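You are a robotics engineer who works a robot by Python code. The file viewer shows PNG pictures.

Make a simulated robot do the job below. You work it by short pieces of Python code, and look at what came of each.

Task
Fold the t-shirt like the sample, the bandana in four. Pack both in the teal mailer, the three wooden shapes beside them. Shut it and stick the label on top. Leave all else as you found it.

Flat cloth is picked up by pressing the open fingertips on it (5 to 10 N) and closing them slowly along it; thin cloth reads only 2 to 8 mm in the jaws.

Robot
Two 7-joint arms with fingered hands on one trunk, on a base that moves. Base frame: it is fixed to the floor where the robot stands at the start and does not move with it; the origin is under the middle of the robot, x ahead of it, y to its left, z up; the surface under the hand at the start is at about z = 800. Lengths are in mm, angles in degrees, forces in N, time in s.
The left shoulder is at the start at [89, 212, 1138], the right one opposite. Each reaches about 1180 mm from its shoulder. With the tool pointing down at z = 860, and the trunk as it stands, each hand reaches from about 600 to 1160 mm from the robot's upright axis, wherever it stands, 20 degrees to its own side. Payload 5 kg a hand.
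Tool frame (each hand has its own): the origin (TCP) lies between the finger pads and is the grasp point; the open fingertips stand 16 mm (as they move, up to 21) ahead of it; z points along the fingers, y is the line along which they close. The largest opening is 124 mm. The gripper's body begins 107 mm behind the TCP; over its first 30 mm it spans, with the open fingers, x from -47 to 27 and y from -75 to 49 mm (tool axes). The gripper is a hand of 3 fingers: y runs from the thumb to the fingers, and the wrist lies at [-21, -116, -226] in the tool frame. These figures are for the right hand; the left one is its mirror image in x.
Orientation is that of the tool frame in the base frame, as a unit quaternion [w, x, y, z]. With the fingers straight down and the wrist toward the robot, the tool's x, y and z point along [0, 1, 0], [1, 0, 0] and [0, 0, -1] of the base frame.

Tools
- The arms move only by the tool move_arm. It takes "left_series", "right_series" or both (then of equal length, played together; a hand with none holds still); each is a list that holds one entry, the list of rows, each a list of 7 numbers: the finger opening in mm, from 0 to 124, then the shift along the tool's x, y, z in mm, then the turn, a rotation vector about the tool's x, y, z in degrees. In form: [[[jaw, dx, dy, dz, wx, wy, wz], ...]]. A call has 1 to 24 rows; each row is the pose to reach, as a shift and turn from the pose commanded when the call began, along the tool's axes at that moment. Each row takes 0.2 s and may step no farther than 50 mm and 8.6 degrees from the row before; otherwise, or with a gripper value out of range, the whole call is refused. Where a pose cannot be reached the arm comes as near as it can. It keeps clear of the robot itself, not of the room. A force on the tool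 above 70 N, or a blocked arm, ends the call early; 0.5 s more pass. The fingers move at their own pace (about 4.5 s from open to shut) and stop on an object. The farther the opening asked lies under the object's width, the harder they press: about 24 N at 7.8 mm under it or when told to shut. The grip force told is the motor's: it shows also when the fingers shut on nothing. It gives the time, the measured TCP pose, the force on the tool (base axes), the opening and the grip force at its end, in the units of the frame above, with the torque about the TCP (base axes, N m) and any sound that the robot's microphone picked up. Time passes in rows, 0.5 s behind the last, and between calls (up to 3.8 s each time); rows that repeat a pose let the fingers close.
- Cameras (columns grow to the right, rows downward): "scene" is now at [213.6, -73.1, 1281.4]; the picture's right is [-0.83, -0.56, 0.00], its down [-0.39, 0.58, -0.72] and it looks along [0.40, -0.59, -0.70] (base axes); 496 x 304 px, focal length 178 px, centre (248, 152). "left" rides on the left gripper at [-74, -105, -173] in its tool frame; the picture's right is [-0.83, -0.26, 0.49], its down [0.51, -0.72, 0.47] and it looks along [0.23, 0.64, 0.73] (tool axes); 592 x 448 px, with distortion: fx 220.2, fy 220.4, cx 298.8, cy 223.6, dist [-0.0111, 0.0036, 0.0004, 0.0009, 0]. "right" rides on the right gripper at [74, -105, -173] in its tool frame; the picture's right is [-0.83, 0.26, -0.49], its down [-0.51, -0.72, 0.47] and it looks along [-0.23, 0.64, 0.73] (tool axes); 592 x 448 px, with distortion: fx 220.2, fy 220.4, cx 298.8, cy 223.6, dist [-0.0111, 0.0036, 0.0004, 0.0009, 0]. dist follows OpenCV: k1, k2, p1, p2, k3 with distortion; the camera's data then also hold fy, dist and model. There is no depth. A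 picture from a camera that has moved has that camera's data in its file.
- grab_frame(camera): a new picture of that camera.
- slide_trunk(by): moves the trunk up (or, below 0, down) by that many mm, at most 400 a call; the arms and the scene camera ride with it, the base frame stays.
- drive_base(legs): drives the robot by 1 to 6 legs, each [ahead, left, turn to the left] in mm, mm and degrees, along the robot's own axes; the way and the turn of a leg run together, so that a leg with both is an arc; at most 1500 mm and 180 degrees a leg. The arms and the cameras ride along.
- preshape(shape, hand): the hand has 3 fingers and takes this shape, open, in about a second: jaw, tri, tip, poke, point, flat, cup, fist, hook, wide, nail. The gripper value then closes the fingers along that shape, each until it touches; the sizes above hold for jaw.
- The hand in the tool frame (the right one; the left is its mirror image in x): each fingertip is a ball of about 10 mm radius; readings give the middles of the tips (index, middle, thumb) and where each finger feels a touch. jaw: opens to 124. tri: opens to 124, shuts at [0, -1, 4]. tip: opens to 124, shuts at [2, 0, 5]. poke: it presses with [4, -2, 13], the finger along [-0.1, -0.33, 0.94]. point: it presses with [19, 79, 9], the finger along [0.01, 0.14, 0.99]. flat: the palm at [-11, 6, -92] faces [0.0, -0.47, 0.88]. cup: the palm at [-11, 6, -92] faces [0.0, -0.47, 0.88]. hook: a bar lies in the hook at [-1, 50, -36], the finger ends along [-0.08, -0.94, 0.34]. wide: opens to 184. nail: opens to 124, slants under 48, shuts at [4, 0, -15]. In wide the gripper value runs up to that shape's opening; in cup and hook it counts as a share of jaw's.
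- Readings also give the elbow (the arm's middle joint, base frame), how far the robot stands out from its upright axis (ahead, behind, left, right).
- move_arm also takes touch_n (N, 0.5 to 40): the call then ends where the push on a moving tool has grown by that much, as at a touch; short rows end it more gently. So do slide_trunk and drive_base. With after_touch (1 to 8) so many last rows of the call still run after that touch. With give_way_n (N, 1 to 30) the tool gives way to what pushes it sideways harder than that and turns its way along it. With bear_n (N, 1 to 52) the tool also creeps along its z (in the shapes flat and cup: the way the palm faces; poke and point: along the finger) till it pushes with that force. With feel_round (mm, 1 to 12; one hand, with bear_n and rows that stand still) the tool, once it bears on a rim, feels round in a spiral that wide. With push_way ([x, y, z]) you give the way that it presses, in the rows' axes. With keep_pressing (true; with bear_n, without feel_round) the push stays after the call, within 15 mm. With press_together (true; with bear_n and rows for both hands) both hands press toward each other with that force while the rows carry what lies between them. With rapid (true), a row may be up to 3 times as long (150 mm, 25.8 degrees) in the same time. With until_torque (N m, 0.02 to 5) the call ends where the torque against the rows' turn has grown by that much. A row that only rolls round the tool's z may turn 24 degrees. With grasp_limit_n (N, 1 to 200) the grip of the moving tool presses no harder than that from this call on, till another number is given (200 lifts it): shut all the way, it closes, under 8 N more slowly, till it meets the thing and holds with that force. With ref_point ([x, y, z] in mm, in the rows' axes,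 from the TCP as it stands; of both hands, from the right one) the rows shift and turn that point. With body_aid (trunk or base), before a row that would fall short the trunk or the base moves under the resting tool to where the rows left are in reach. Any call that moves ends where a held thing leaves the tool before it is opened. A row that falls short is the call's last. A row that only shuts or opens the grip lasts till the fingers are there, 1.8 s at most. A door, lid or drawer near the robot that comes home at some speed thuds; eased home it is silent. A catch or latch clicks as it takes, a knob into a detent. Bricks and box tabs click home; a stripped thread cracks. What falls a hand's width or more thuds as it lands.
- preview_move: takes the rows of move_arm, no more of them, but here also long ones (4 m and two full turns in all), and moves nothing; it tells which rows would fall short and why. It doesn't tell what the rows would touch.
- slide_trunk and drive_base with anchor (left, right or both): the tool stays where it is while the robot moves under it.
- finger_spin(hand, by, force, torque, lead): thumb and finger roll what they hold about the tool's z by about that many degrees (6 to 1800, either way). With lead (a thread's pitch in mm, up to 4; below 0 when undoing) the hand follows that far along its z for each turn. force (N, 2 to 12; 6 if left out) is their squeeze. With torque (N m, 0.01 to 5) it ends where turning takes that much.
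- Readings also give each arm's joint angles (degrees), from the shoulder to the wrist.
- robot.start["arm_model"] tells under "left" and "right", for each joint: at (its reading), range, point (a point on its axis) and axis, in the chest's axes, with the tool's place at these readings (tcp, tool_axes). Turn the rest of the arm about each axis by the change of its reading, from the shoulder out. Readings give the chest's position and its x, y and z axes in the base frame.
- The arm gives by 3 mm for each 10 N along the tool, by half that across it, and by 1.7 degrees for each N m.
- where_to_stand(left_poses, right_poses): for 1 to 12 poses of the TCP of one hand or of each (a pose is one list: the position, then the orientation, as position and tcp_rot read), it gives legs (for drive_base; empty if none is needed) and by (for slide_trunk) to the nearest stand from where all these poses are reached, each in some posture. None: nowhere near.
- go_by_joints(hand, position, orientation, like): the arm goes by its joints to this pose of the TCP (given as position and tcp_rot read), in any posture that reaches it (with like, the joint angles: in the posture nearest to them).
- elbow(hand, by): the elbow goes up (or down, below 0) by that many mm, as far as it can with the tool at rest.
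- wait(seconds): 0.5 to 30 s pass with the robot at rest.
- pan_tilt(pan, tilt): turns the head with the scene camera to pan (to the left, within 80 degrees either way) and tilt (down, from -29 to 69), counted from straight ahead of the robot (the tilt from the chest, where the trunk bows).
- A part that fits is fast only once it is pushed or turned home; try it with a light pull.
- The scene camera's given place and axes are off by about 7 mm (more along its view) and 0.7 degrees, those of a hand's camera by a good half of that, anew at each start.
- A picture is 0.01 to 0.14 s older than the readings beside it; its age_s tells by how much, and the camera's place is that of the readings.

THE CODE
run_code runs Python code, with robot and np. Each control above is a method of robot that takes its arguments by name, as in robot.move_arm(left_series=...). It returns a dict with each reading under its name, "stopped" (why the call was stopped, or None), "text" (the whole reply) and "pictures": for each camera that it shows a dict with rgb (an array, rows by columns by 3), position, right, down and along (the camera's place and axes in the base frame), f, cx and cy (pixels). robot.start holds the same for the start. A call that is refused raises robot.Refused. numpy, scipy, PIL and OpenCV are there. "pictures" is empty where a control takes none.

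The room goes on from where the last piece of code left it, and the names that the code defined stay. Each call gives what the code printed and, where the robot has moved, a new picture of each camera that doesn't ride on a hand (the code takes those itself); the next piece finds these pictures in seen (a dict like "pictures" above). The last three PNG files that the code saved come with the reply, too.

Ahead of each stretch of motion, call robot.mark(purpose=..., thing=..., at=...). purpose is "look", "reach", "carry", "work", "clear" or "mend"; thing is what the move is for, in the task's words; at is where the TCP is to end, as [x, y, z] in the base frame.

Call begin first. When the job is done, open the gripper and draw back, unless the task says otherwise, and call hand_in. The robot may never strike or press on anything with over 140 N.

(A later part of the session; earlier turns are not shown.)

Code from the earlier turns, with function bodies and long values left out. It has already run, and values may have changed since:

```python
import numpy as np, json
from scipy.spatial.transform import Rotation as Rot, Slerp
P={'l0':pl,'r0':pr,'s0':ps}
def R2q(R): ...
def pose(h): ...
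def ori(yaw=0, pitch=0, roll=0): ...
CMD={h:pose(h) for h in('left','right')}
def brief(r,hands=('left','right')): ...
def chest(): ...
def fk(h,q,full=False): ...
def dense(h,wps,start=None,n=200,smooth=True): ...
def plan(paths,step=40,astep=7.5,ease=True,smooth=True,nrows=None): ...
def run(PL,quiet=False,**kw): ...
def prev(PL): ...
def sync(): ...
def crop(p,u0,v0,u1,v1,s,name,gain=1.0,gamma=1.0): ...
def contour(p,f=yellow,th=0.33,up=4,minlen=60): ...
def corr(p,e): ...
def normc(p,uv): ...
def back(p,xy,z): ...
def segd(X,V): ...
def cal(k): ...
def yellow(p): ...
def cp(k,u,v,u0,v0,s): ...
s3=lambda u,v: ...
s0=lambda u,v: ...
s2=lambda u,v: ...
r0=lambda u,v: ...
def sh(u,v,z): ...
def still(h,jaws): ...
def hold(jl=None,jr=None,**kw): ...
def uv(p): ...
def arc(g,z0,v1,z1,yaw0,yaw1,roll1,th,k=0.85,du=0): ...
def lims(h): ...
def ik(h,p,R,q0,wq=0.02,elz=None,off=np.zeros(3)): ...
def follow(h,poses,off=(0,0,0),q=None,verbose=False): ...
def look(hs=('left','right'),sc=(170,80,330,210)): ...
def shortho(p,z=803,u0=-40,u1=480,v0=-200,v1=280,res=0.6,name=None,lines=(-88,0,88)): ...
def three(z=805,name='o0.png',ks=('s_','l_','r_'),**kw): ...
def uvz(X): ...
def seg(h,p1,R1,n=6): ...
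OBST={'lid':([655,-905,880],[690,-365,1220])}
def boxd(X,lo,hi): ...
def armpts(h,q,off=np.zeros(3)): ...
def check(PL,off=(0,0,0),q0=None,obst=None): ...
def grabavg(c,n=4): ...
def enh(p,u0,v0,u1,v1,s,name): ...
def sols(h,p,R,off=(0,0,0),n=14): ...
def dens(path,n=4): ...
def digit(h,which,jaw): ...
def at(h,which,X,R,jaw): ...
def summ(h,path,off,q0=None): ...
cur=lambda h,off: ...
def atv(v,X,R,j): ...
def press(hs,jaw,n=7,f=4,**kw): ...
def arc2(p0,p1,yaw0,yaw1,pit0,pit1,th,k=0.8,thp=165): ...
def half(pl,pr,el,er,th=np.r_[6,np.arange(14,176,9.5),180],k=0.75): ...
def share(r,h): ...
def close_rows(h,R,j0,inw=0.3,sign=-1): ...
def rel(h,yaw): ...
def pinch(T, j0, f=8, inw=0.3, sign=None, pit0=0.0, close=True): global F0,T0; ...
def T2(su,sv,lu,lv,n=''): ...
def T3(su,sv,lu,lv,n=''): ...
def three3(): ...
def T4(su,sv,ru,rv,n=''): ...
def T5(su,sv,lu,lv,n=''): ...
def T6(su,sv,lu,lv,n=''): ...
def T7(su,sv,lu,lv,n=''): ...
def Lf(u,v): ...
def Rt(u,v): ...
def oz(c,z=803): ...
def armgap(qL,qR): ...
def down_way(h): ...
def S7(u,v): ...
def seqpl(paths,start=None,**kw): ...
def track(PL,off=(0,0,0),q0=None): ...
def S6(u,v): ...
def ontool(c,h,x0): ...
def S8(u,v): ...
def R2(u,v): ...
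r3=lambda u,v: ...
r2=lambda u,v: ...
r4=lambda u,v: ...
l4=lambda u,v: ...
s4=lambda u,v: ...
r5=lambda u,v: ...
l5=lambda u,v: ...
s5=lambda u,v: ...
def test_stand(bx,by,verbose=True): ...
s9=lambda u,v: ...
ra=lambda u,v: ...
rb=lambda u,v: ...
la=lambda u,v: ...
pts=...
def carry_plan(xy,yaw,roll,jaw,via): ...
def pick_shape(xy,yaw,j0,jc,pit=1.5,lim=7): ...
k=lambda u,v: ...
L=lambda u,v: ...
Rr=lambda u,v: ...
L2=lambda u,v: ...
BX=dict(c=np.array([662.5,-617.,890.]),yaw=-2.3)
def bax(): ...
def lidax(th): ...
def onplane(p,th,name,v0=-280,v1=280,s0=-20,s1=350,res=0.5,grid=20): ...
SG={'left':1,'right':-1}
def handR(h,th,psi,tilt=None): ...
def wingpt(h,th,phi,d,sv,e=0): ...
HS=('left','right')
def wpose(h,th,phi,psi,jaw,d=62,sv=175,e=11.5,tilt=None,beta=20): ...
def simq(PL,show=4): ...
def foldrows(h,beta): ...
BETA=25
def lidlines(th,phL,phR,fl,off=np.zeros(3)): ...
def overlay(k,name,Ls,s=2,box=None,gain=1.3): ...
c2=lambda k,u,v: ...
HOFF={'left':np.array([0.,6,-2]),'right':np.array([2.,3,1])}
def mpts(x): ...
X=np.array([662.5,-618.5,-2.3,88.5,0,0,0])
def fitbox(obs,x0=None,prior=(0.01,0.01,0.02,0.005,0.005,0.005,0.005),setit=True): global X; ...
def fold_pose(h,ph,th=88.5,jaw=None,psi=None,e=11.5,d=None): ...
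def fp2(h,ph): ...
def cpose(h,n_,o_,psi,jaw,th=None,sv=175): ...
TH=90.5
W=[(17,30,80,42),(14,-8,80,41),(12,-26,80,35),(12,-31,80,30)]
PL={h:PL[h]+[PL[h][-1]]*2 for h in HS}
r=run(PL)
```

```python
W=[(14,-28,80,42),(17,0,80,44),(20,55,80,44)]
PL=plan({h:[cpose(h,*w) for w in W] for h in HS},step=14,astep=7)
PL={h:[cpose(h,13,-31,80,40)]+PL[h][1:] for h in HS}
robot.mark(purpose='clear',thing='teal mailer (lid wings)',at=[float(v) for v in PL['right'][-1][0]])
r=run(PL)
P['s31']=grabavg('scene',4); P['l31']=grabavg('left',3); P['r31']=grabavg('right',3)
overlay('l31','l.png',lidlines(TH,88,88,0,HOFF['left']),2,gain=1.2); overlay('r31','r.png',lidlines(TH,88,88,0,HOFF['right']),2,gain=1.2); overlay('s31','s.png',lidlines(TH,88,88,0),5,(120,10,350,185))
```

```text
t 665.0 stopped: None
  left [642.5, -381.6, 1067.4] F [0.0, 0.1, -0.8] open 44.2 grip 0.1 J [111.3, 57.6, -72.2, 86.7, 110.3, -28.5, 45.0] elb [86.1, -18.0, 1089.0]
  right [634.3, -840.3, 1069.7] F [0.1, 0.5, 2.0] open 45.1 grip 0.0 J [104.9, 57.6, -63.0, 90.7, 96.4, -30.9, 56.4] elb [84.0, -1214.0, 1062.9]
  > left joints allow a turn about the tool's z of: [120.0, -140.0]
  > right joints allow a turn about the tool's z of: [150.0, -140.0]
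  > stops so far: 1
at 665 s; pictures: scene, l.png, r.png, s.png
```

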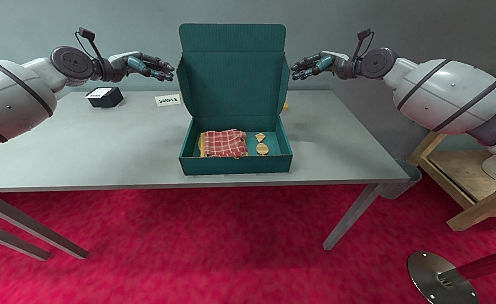

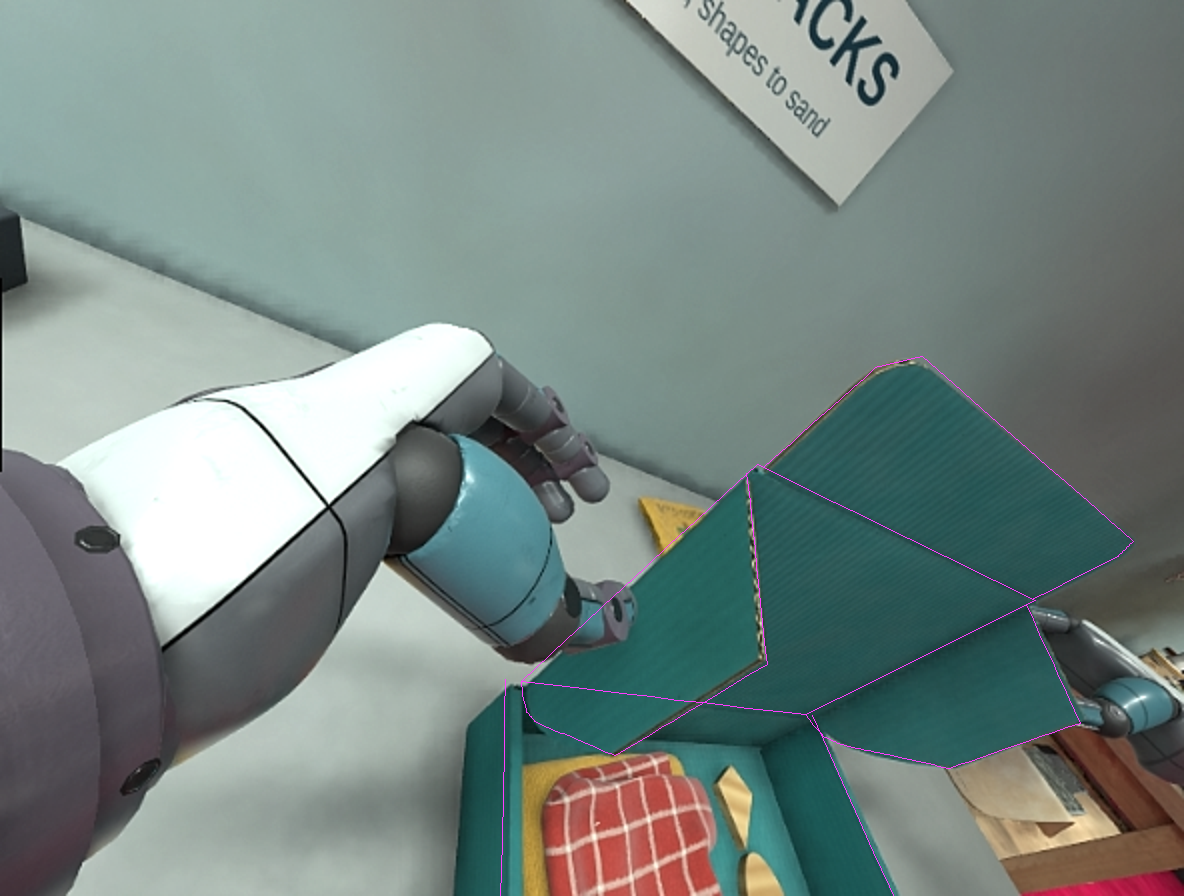

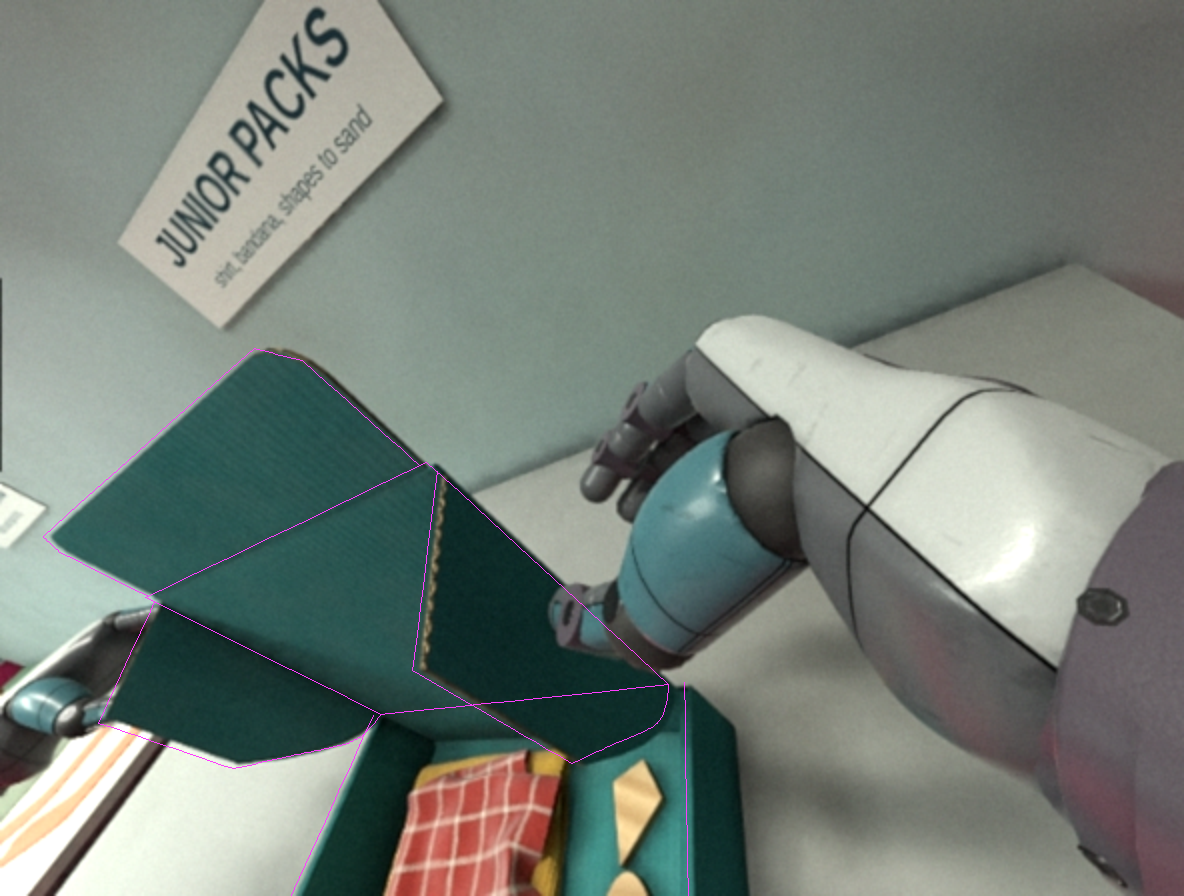

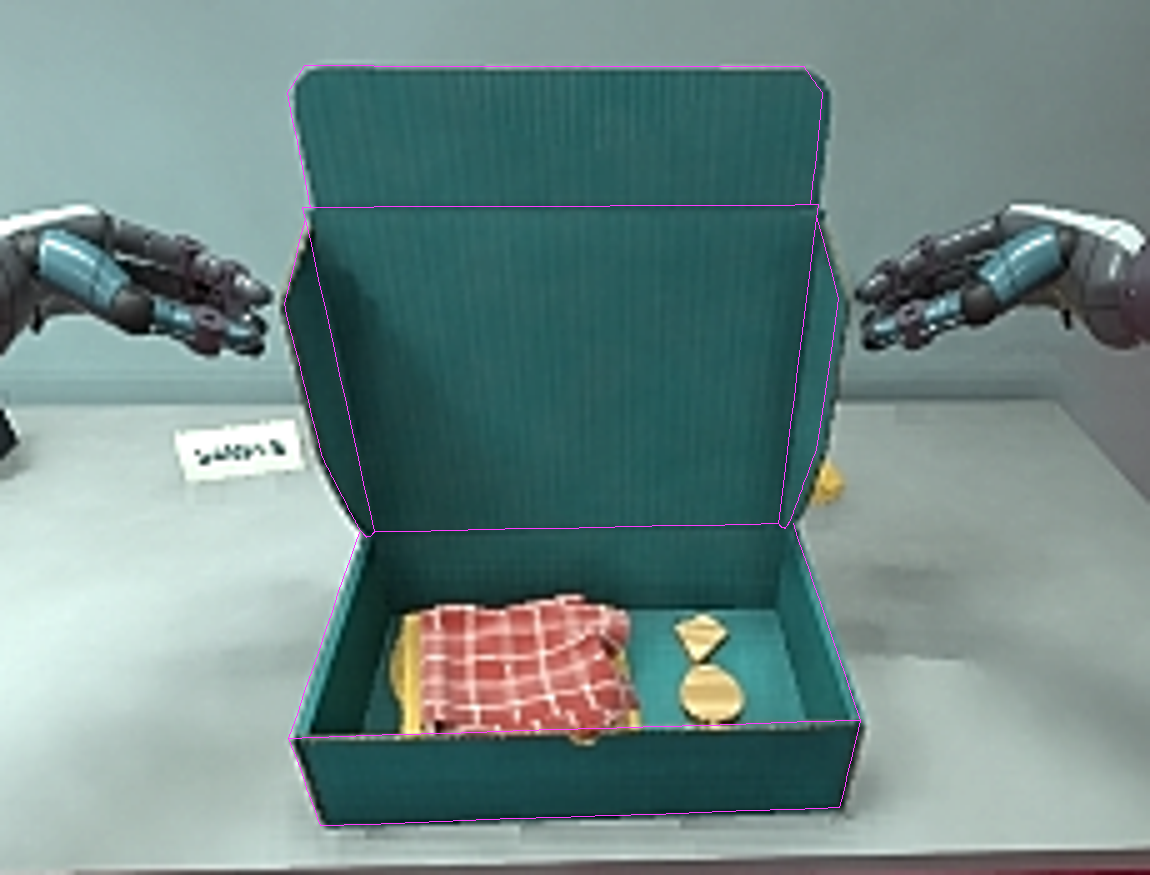

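```python
fitbox([('s31',(120,10,5),dict(FL=(293,739),FR=(862,721),FLb=(324,828),FRb=(844,809),lidL=(305,210),lidR=(823,208),wL=(280,303),wR=(849,300))),('l31',(0,0,2),dict(wL=(760,662),lidL=(755,468),lidR=(1030,603))),('r31',(0,0,2),dict(wR=(423,670),lidR=(436,465),lidL=(160,603)))],x0=[648,-617,-1.2,90.5,88,88,0])
TH=X[3]
def flappt(h,th,fl,d,e,v):
    s,l,n=lidax(th); a=np.radians(fl)
    return BX['c']+HOFF[h]+250*s+d*(np.cos(a)*s-np.sin(a)*n)+e*(np.cos(a)*n+np.sin(a)*s)+v*l
def fpose(th,fl,pitch,jaw,d=52,e=11.5,v=-10,h='right'):
    return at(h,'fingers',flappt(h,th,fl,d,e,v),ori(BX['yaw'],pitch,0),jaw)
pre=fpose(TH,0,27,40,118,28)
Rl=ori(-90,0,-15)
paths={'right':[([585,-885,1130],Slerp([0,1],Rot.concatenate([CMD['right'][1],pre[1]]))(0.3),42),([575,-770,1250],Slerp([0,1],Rot.concatenate([CMD['right'][1],pre[1]]))(0.75),40),pre],
       'left':[([665,-335,1050],Slerp([0,1],Rot.concatenate([CMD['left'][1],Rl]))(0.3),35),([690,-325,960],Rl,4)]}
PL=plan(paths,step=40,astep=8); print(len(PL['left']),pre[0])
OBST.clear(); OBST.update({'lid':([643,-797,890],[655,-436,1220]),'wingL':([570,-446,890],[655,-434,1135]),'wingR':([562,-799,890],[648,-788,1135]),'box':([388,-808,800],[652,-424,890])})
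print(check(PL))
fold=[fpose(TH,0,27,30,85,22),fpose(TH,0,27,6,52)]+[fpose(TH,fl,min(27+fl,87),6,52) for fl in range(8,101,8)]
low=[fpose(th,fl,pi,j,48) for th,fl,pi,j in [(88,80,85,6),(84,62,82,6),(70,60,80,6),(55,60,78,6),(42,60,75,30),(30,62,70,55),(24,80,65,55),(21,103,60,55),(12,103,55,55)]]
Q=simq({'right':PL['right']+fold+low},4); Q=simq({'left':PL['left']+[([690,-450,920],Rl,4),([680,-600,870],Rl,4)]},6)
sv_=dict(OBST); OBST.clear(); OBST['box']=sv_['box']; print(check({'right':PL['right']+fold+low})); OBST.update(sv_)
```

```text
cx cy yaw th phL phR flap [ 646.7 -619.    -1.3   90.5   83.4   85.4    0. ] res [0.1 0.4 0.2 0.2 0.8 0.8 0.5 0.4 0.2 2.1 4.1 0.1 3.  7.8]
15 [ 651.3 -622.4 1249.5]
right ik err 0.0 margin 31.6 table (253, 6, 0) {'lid': (94, 13, 14), 'wingL': (236, 10, 14), 'wingR': (114, 13, 0), 'box': (236, 13, 0)} q [138.4  26.1 -79.4  87.8  45.7 -77.8  63.6] elbow [  238.2 -1005.4  1258.7]
left ik err 35.3 margin 6.9 table (221, 13, 14) {'lid': (56, 13, 14), 'wingL': (54, 13, 14), 'wingR': (406, 13, 14), 'box': (148, 13, 14)} q [ 124.6   15.5  -69.6    8.9  106.1 -104.   -85.6] elbow [ 276.1 -307.4 1159.5]
True
right max step [ 5.   5.1  3.9  9.2 11.6  7.2  5.6]
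    0 [104.9  57.6 -63.   90.7  96.4 -30.9  56.4] [   84.1 -1214.2  1063.3]
    4 [114.1  64.2 -64.6  99.9  80.8 -43.4  61.4] [   47.  -1244.3  1114.8]
    8 [129.6  53.3 -67.7 102.8  63.9 -65.7  65.6] [  119.5 -1191.1  1184.8]
    12 [136.3  38.2 -74.7  99.   51.3 -76.7  66.3] [  195.3 -1095.8  1235.1]
    16 [136.5  27.  -80.3  90.2  43.8 -77.4  65.8] [  239.2 -1012.5  1243.5]
    20 [129.7  32.2 -85.3 106.1  10.8 -76.3  83.2] [  230.7 -1051.7  1186.6]
    24 [121.2  32.9 -94.3 108.7 -34.9 -81.6 100.4] [  230.4 -1056.5  1118.6]
    28 [118.8  32.8 -96.6 108.9 -42.2 -84.5 102.7] [  229.4 -1055.8  1099.2]
    32 [118.9  35.3 -95.6 122.7 -34.7 -91.8  94.6] [  219.5 -1073.7  1101.6]
    36 [ 103.3   33.3 -105.8  134.7  -41.8 -107.9   92.7] [  199.2 -1060.9   984.3]
    38 [ 100.2   33.9 -104.3  132.8  -33.5 -104.8   95.4] [  188.8 -1064.6   965.2]
left max step [ 4.8  9.   4.9 17.4  6.2  9.3 14.7]
    0 [111.3  57.6 -72.2  86.7 110.3 -28.5  45. ] [  86.2  -18.3 1088.6]
    6 [113.6  38.2 -59.2  44.  127.1 -75.3 -20. ] [ 198.1 -132.1 1088. ]
    12 [ 124.5   18.4  -67.     8.9  114.2 -101.4  -69.6] [ 270.5 -283.6 1159.8]
    17 [118.7  -0.9 -67.3   8.9 105.5 -91.9 -75.2] [ 284.3 -444.1 1111.6]
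right ik err 0.0 margin 6.8 table (113, 12, 37) {'box': (69, 13, 37)} q [ 100.2   33.9 -104.3  132.8  -33.5 -104.8   95.4] elbow [  188.8 -1064.6   965.2]
True
at 665 s; pictures: none, as the robot has not moved
```

```python
PL=plan({'right':paths['right']},step=40,astep=8)
robot.mark(purpose='reach',thing='teal mailer (front flap)',at=[float(v) for v in fpose(TH,0,27,6)[0]])
r=run(PL)
P['s32']=grabavg('scene',3); P['r32']=grabavg('right',3); P['l32']=grabavg('left',2)
overlay('r32','r.png',lidlines(TH,87,87,0,HOFF['right']),2,gain=1.2); overlay('l32','l.png',lidlines(TH,87,87,0,HOFF['left']),2,gain=1.2)
```

```text
t 668.1 stopped: None
  right [651.3, -621.7, 1249.2] F [-0.2, -0.9, 0.4] open 41.7 grip 0.1 J [138.9, 26.0, -80.0, 87.7, 46.1, -77.5, 63.8] elb [236.9, -1005.1, 1260.9]
  > right joints allow a turn about the tool's z of: [130.0, -140.0]
  > stops so far: 1
at 668 s; pictures: scene, r.png, l.png
```

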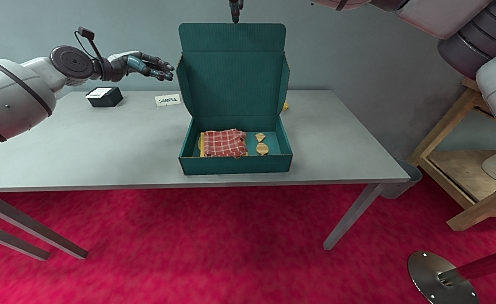

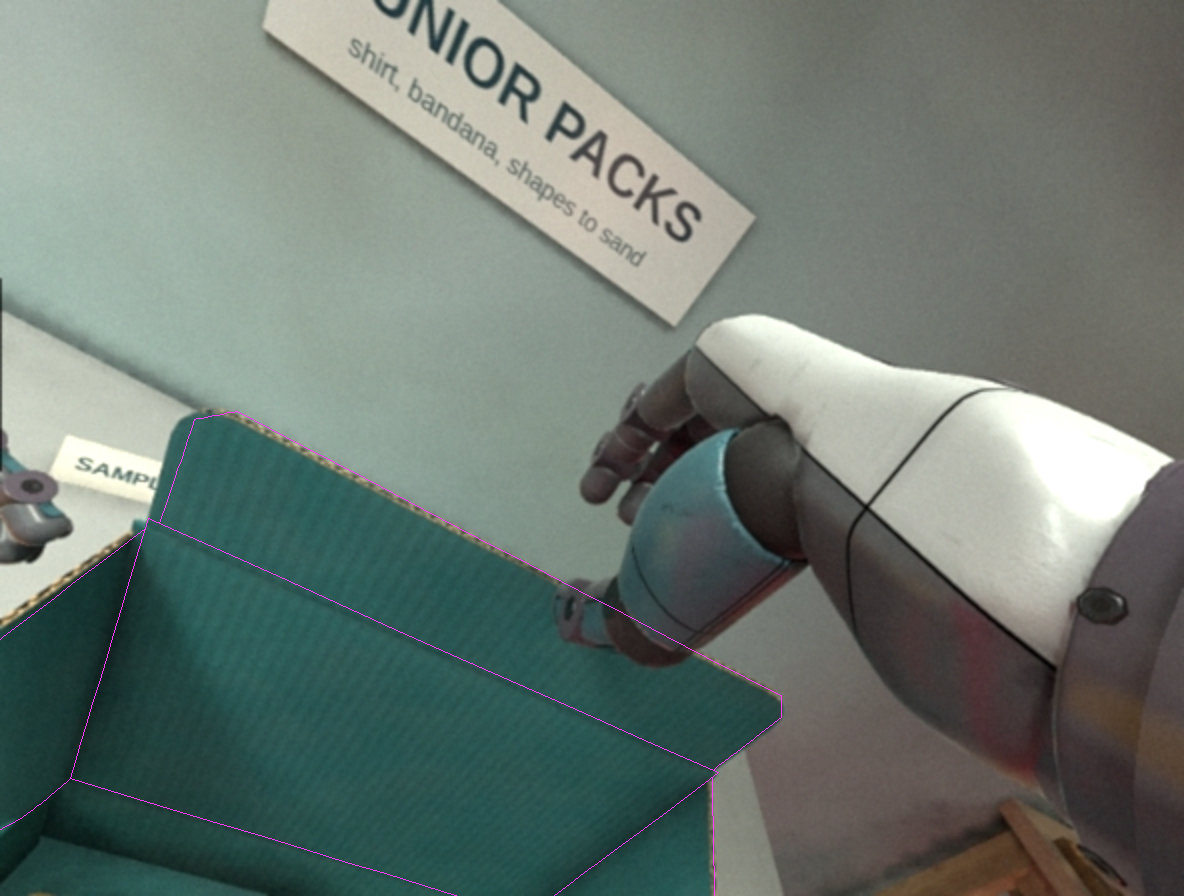

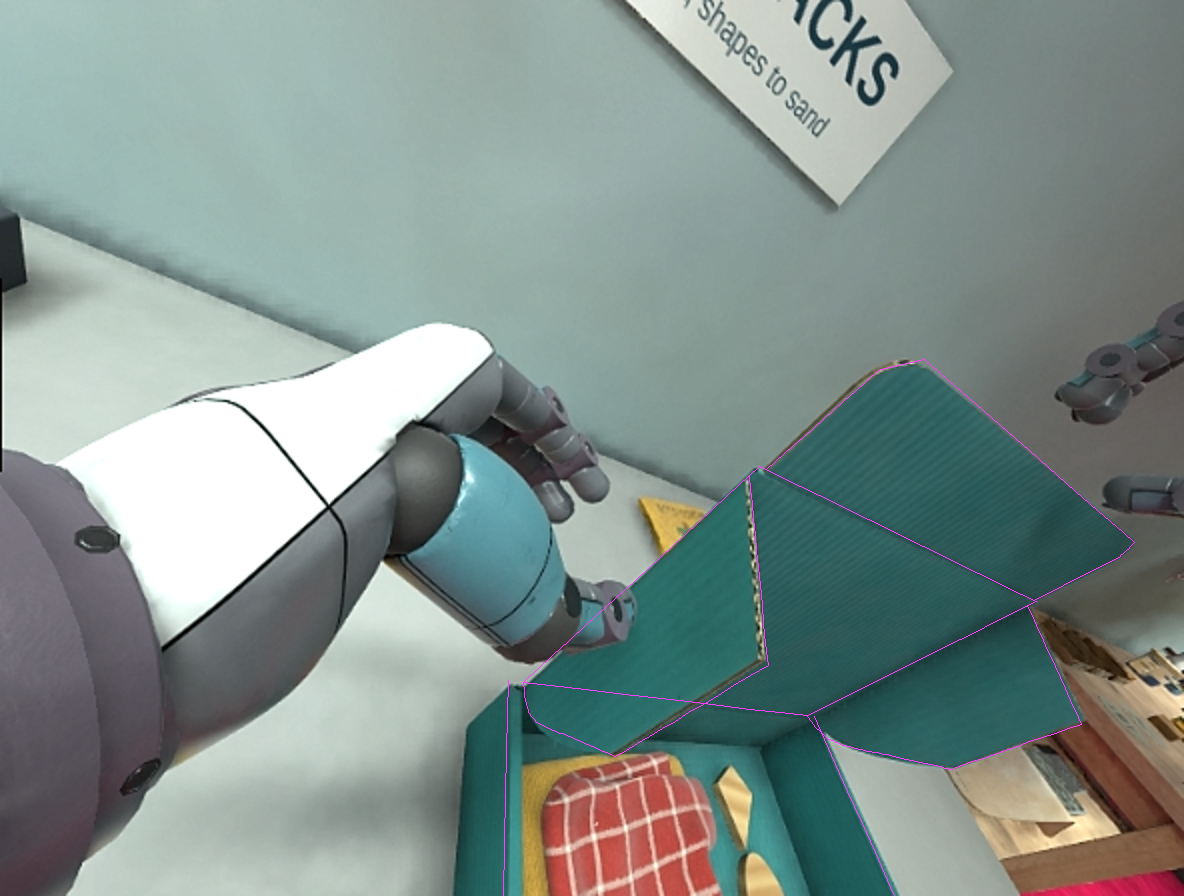

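```python
robot.mark(purpose='work',thing='teal mailer (front flap)',at=[float(v) for v in fpose(TH,100,87,6)[0]])
E=[fpose(TH,0,27,j,d,e) for d,j,e in ((108,38,27),(92,32,25),(76,26,22),(64,20,19),(56,13,15),(53,6,11.5),(53,6,11.5),(53,6,11.5))]
Fd=[fpose(TH,fl,min(27+fl*1.05,88),6,53) for fl in (3,9,16,23,30,37,44,51,57,61,61)]
r=run({'right':E+Fd})
print(r.get('right_touch'),r['right_torque'])
P['s33']=grabavg('scene',3); P['r33']=grabavg('right',2); P['l33']=grabavg('left',2)
overlay('r33','r.png',lidlines(TH,87,87,61,HOFF['right']),2,gain=1.2); overlay('l33','l.png',lidlines(TH,87,87,61,HOFF['left']),2,gain=1.2)
```

```text
t 672.4 stopped: None
  right [602.8, -620.4, 1166.1] F [-1.1, -2.5, 7.1] open 9.2 grip 10.1 J [121.3, 32.4, -97.0, 107.7, -40.7, -83.7, 103.3] elb [232.1, -1052.9, 1117.1]
  > right_touch: [[11.3, 18.8, -20.0], [-15.9, 5.8, -1.4], [-0.1, -3.8, 6.8]]
  > right joints allow a turn about the tool's z of: [160.0, -110.0]
  > stops so far: 1
[[11.3, 18.8, -20.0], [-15.9, 5.8, -1.4], [-0.1, -3.8, 6.8]] [0.01, 0.58, 0.24]
Traceback (most recent call last):
  File "code209", line 7, in <module>
    overlay('r33','r.png',lidlines(TH,87,87,61,HOFF['right']),2,gain=1.2); overlay('l33','l.png',lidlines(TH,87,87,61,HOFF['left']),2,gain=1.2)
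    ~~~~~~~^^^^^^^^^^^^^^^^^^^^^^^^^^^^^^^^^^^^^^^^^^^^^^^^^^^^^^^^^^^^^^
  File "code197", line 14, in overlay
    p=cal(k); a=np.clip(p['rgb']*gain,0,255).astype(np.uint8); u0=v0=0
  File "code11", line 56, in cal
    def cal(k): return corr(P[k],E[{'s':'scene','l':'left','r':'right'}[k[0]]])
                                 ~^^^^^^^^^^^^^^^^^^^^^^^^^^^^^^^^^^^^^^^^^^^^
TypeError: list indices must be integers or slices, not str
at 672 s; pictures: scene
```

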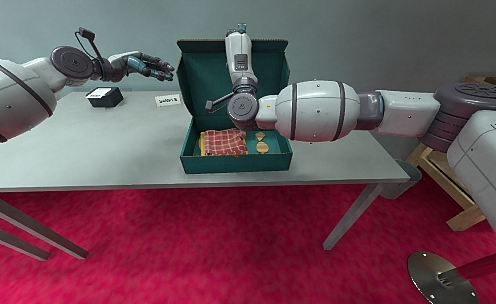

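```python
got={'scene':(pts['FLtop'][0][0],P['s9']),'right':(pts['FLtop'][1][0],P['r9']),'left':(pts['FLtop'][2][0],P['l9'])}
CALIB={}
for k,(q_,p_) in got.items():
    M=np.array([p_['right'],p_['down'],p_['along']],float).T; U,_,Vt=np.linalg.svd(M); M=U@Vt
    M2=np.array([q_['right'],q_['down'],q_['along']],float).T
    CALIB[k]=np.r_[M.T@(np.array(q_['position'])-np.array(p_['position'])),Rot.from_matrix(M.T@M2).as_rotvec(degrees=True)]
    print(k,np.round(CALIB[k],2).tolist())
E=CALIB
def cal(k): return corr(P[k],CALIB[{'s':'scene','l':'left','r':'right'}[k[0]]])
overlay('r33','r.png',lidlines(TH,87,87,61,HOFF['right']),2,gain=1.2); overlay('l33','l.png',lidlines(TH,87,87,61,HOFF['left']),2,gain=1.2); overlay('s33','s.png',lidlines(TH,87,87,61),5,(120,10,350,185))
```

```text
scene [-5.25, -3.09, -15.54, -0.48, -0.11, -0.71]
right [1.25, -2.12, -0.17, 0.08, 0.45, -0.19]
left [0.3, -0.98, -5.64, 0.11, 0.02, 0.14]
at 672 s; pictures: r.png, l.png, s.png
```

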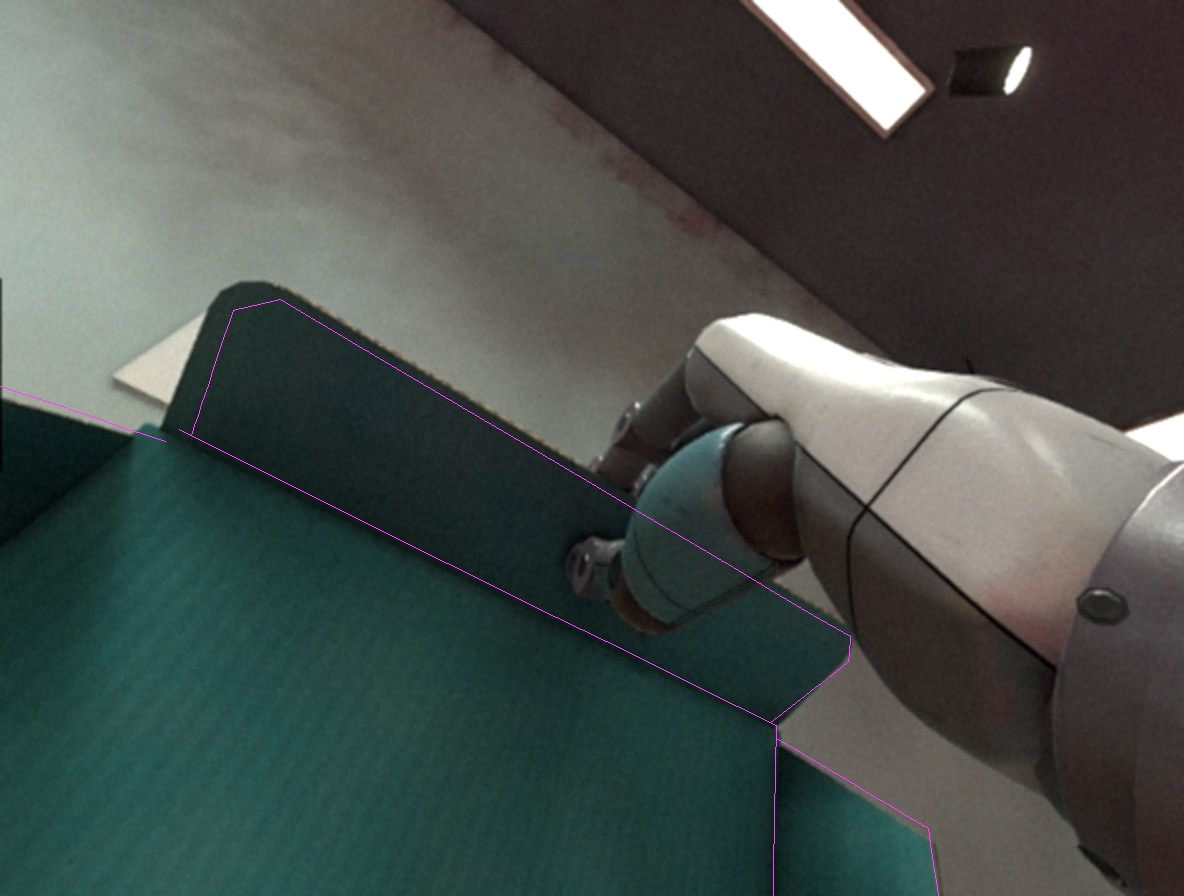

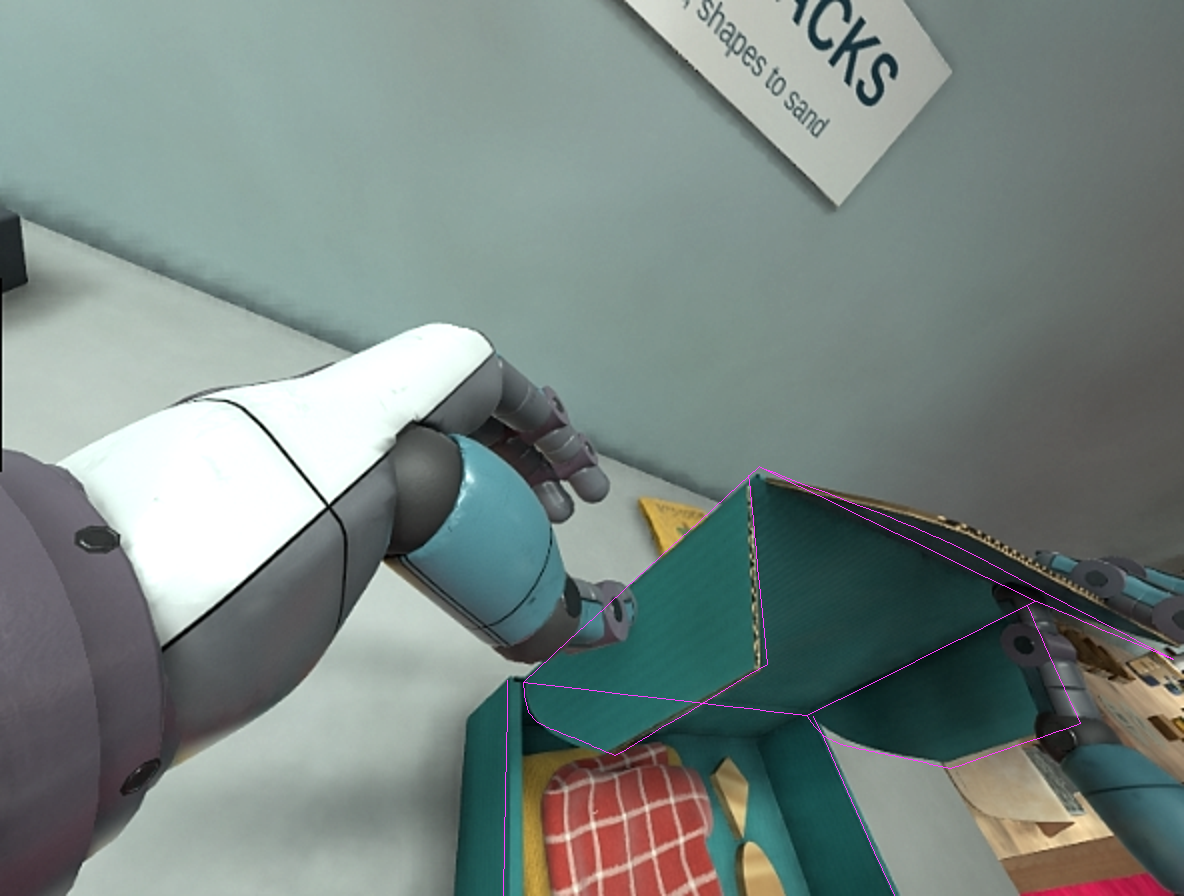

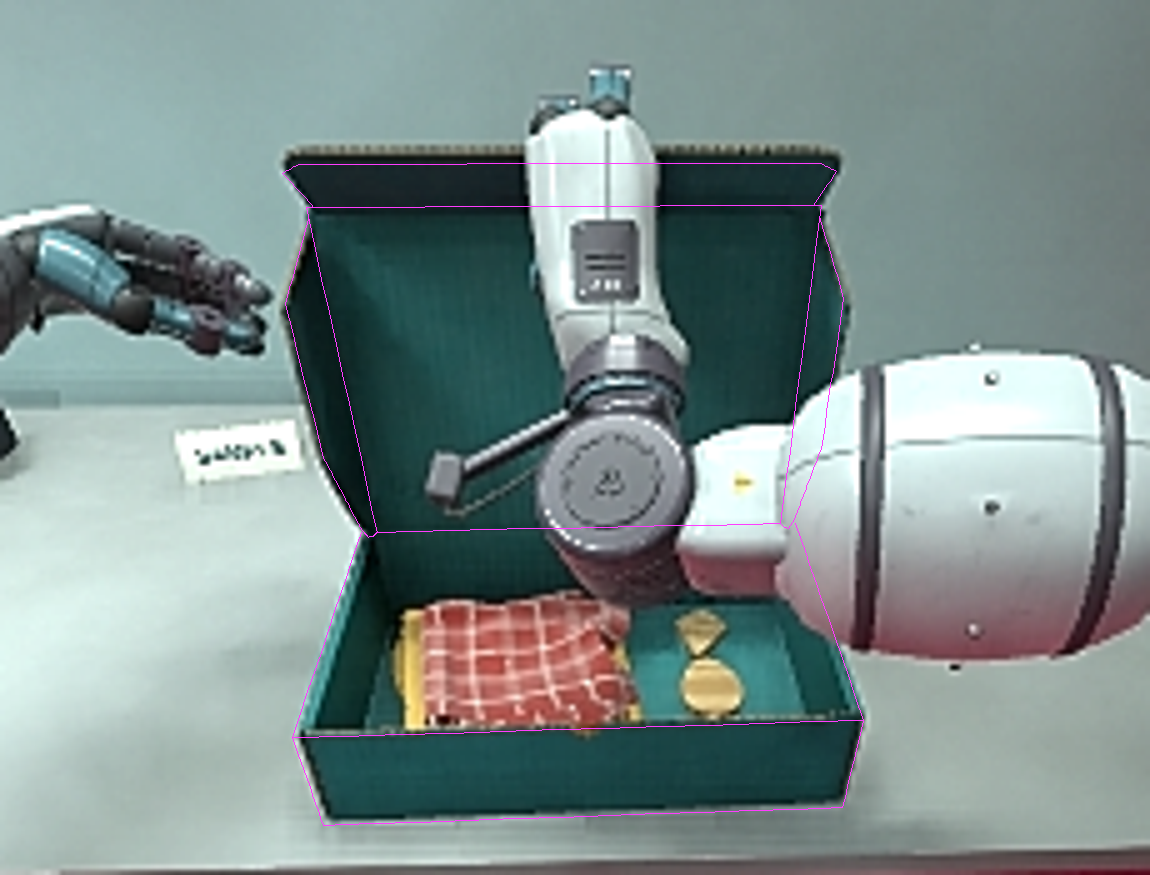

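```python
fitbox([('s33',(120,10,5),dict(FL=(298,733),FR=(862,717),FLb=(328,822),FRb=(846,804),lidL=(306,210),lidR=(822,208),fL=(287,158),fR=(838,158))),('l33',(0,0,2),dict(wL=(757,668),lidL=(755,473))),('r33',(0,0,2),dict(lidL=(140,425),lidR=(779,738),fL=(232,286)))],x0=[650,-619,-1.3,89.5,87,87,54])
TH=X[3]; print(CMD['right'][0],fpose(TH,55,88,6,53)[0],fpose(TH,61,88,6,53)[0])
rows=[fpose(TH,fl,88,6,53) for fl in (63,69,76,83,90,96,101,103,103,103)]
r=run({'right':rows})
print(r.get('right_touch'),r['right_torque'])
P['s34']=grabavg('scene',3); P['r34']=grabavg('right',2); P['l34']=grabavg('left',2)
overlay('r34','r.png',lidlines(TH,87,87,103,HOFF['right']),2,gain=1.2); overlay('l34','l.png',lidlines(TH,87,87,103,HOFF['left']),2,gain=1.2); overlay('s34','s.png',lidlines(TH,87,87,103),5,(120,10,350,185))
```

```text
cx cy yaw th phL phR flap [ 651.5 -616.4   -0.8   88.7   84.7   87.    63.6] res [ 1.2  0.5  0.9  1.3  2.   0.4  4.5  4.2  2.7  2.3 11.9  6.1  1.7]
[ 605.1 -621.4 1164.8] [ 605.1 -619.  1167.6] [ 601.2 -618.9 1163.5]
t 675.0 stopped: stopped in row 10 (right hand): the held thing left the tool; the commanded pose is now the measured one
  right [585.0, -617.5, 1131.1] F [-0.4, -1.5, 8.0] open 6.2 grip 0.1 J [118.5, 32.7, -98.5, 109.1, -44.8, -85.8, 104.6] elb [229.1, -1054.9, 1095.0]
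  > right_touch: [[7.9, 6.5, 5.7], [-16.0, 5.6, 6.4], -]
  > right joints allow a turn about the tool's z of: [160.0, -110.0]
  > stops so far: 1
  > stopped in row 10 (right hand): the held thing left the tool; the commanded pose is now the measured one
[[7.9, 6.5, 5.7], [-16.0, 5.6, 6.4], None] [-0.15, 0.27, 0.16]
at 675 s; pictures: scene, r.png, l.png, s.png
```

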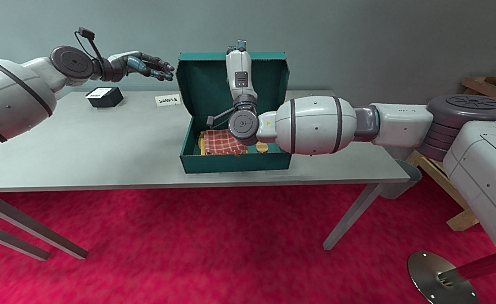

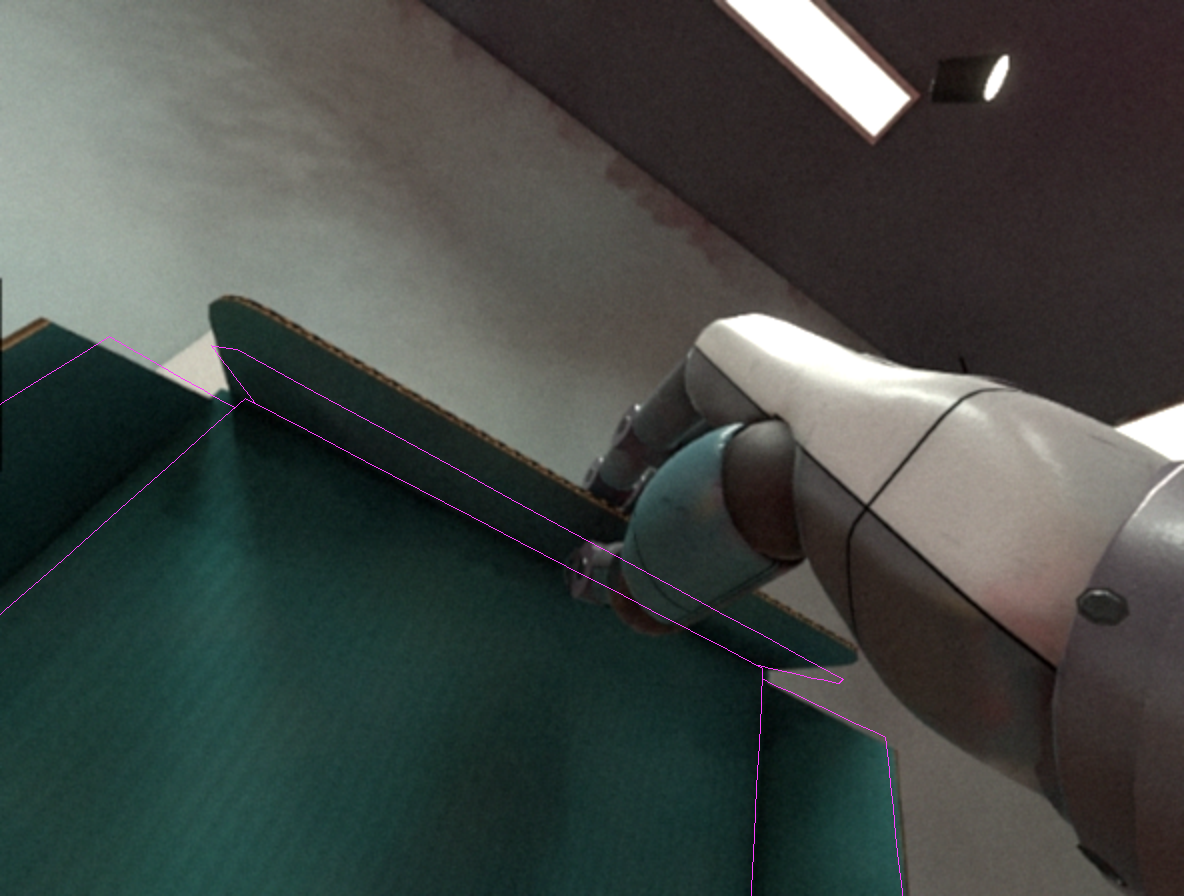

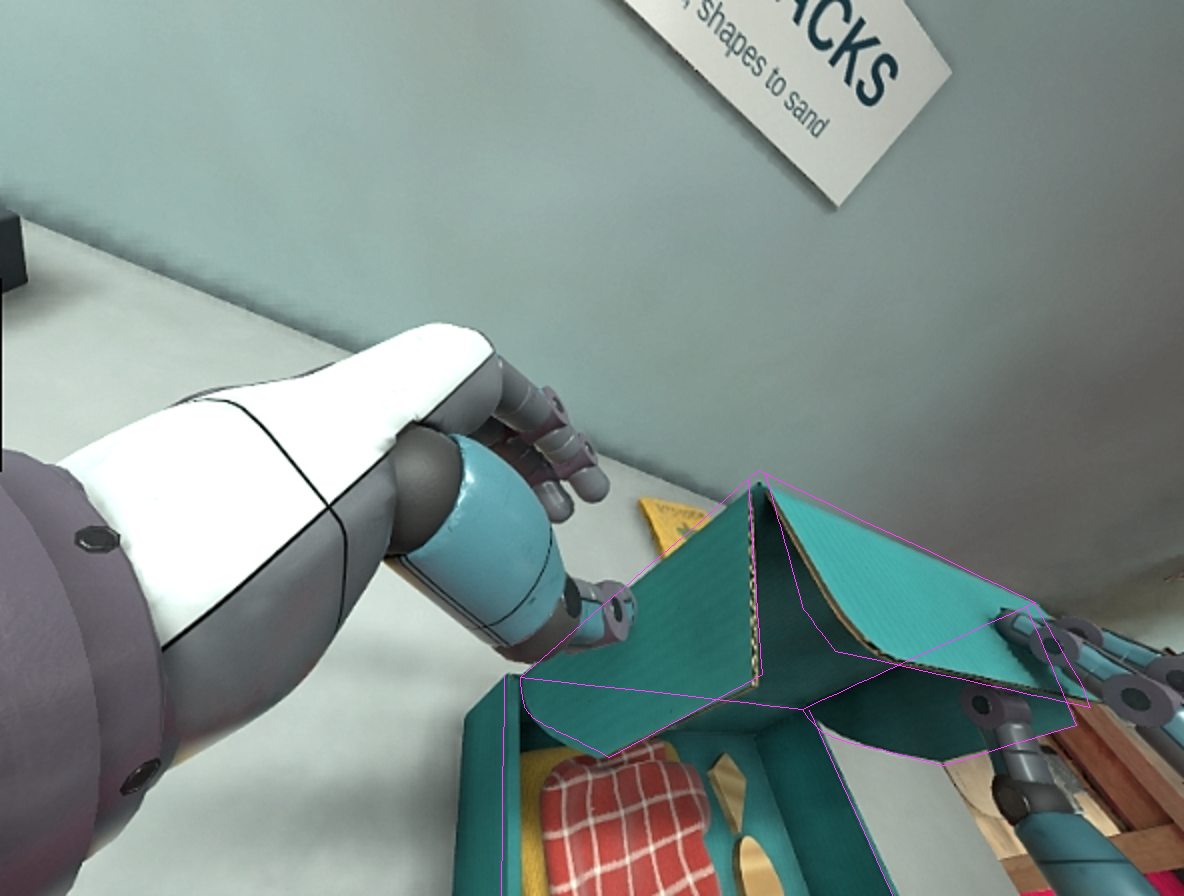

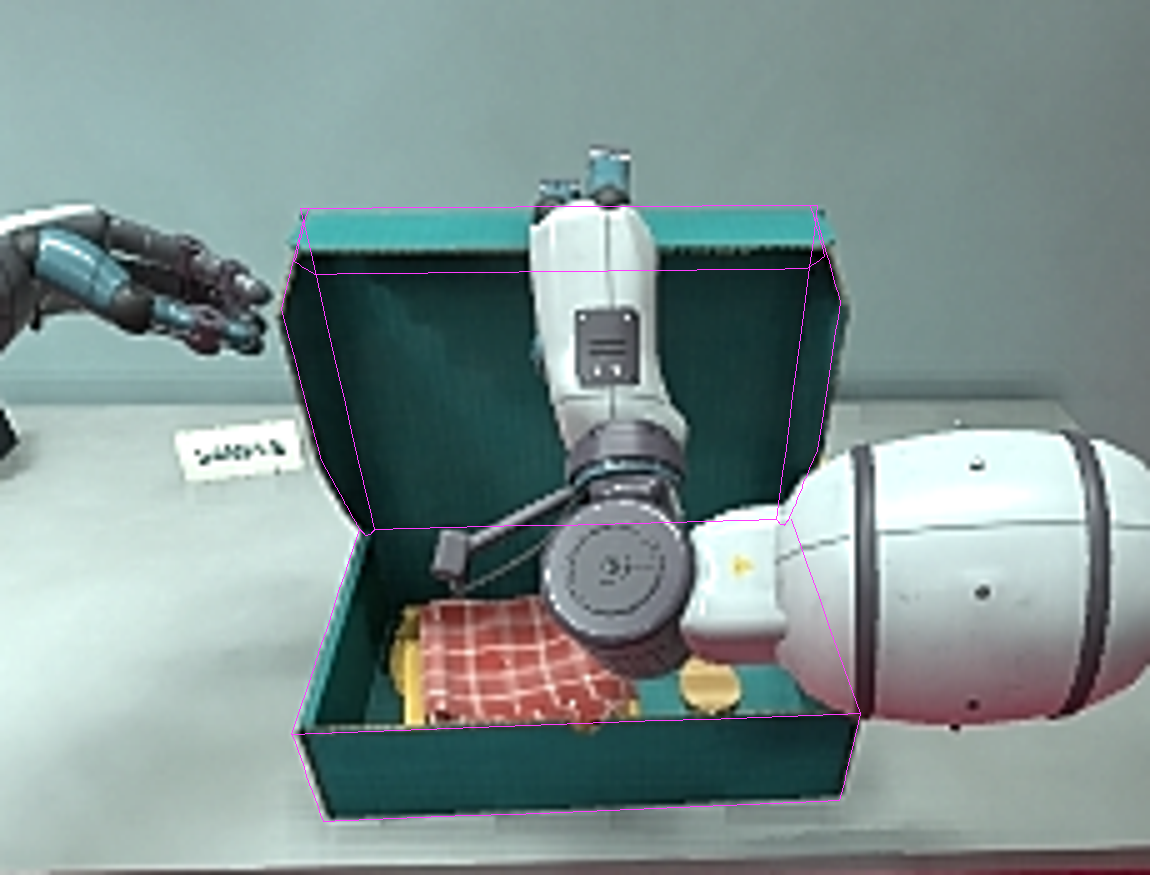

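```python
CMD['right']=pose('right')
rows=[fpose(88,fl,88,6,53) for fl in (103,109,113,113)]
rows+=[fpose(th,fl,pi,6,51) for th,fl,pi in [(88,103,88),(87,90,87),(85,77,86),(82,68,85),(78,63,84),(74,61,83),(70,61,82),(66,61,81),(63,61,80),(62,61,80)]]
print(CMD['right'][0],[np.round(x[0]).tolist() for x in rows])
robot.mark(purpose='work',thing='teal mailer (lid)',at=[float(v) for v in fpose(30,62,70,55)[0]])
r=run({'right':rows})
print(r.get('right_touch'),r['right_torque'])
P['s35']=grabavg('scene',3); P['r35']=grabavg('right',2); P['l35']=grabavg('left',3)
overlay('r35','r.png',lidlines(62,87,87,61,HOFF['right']),2,gain=1.2); overlay('l35','l.png',lidlines(62,87,87,61,HOFF['left']),2,gain=1.2); overlay('s35','s.png',lidlines(62,87,87,61),5,(120,10,350,185))
```

```text
[ 585.  -617.5 1131.1] [[585.0, -619.0, 1126.0], [586.0, -619.0, 1120.0], [587.0, -619.0, 1117.0], [587.0, -619.0, 1117.0], [587.0, -619.0, 1126.0], [583.0, -619.0, 1137.0], [577.0, -619.0, 1146.0], [566.0, -618.0, 1150.0], [549.0, -618.0, 1148.0], [531.0, -618.0, 1142.0], [513.0, -618.0, 1134.0], [495.0, -617.0, 1124.0], [483.0, -617.0, 1116.0], [478.0, -617.0, 1113.0]]
t 678.3 stopped: None
  right [480.9, -617.8, 1111.0] F [1.0, -1.3, 3.6] open 7.6 grip 0.0 J [117.7, 35.3, -97.9, 126.1, -36.9, -95.4, 94.4] elb [218.0, -1074.0, 1092.1]
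  > right_touch: [[7.3, 4.1, 6.0], [-16.5, 4.8, 6.5], -]
  > right joints allow a turn about the tool's z of: [140.0, -320.0]
  > stops so far: 1
[[7.3, 4.1, 6.0], [-16.5, 4.8, 6.5], None] [-0.11, 0.34, 0.21]
at 678 s; pictures: scene, r.png, l.png, s.png
```

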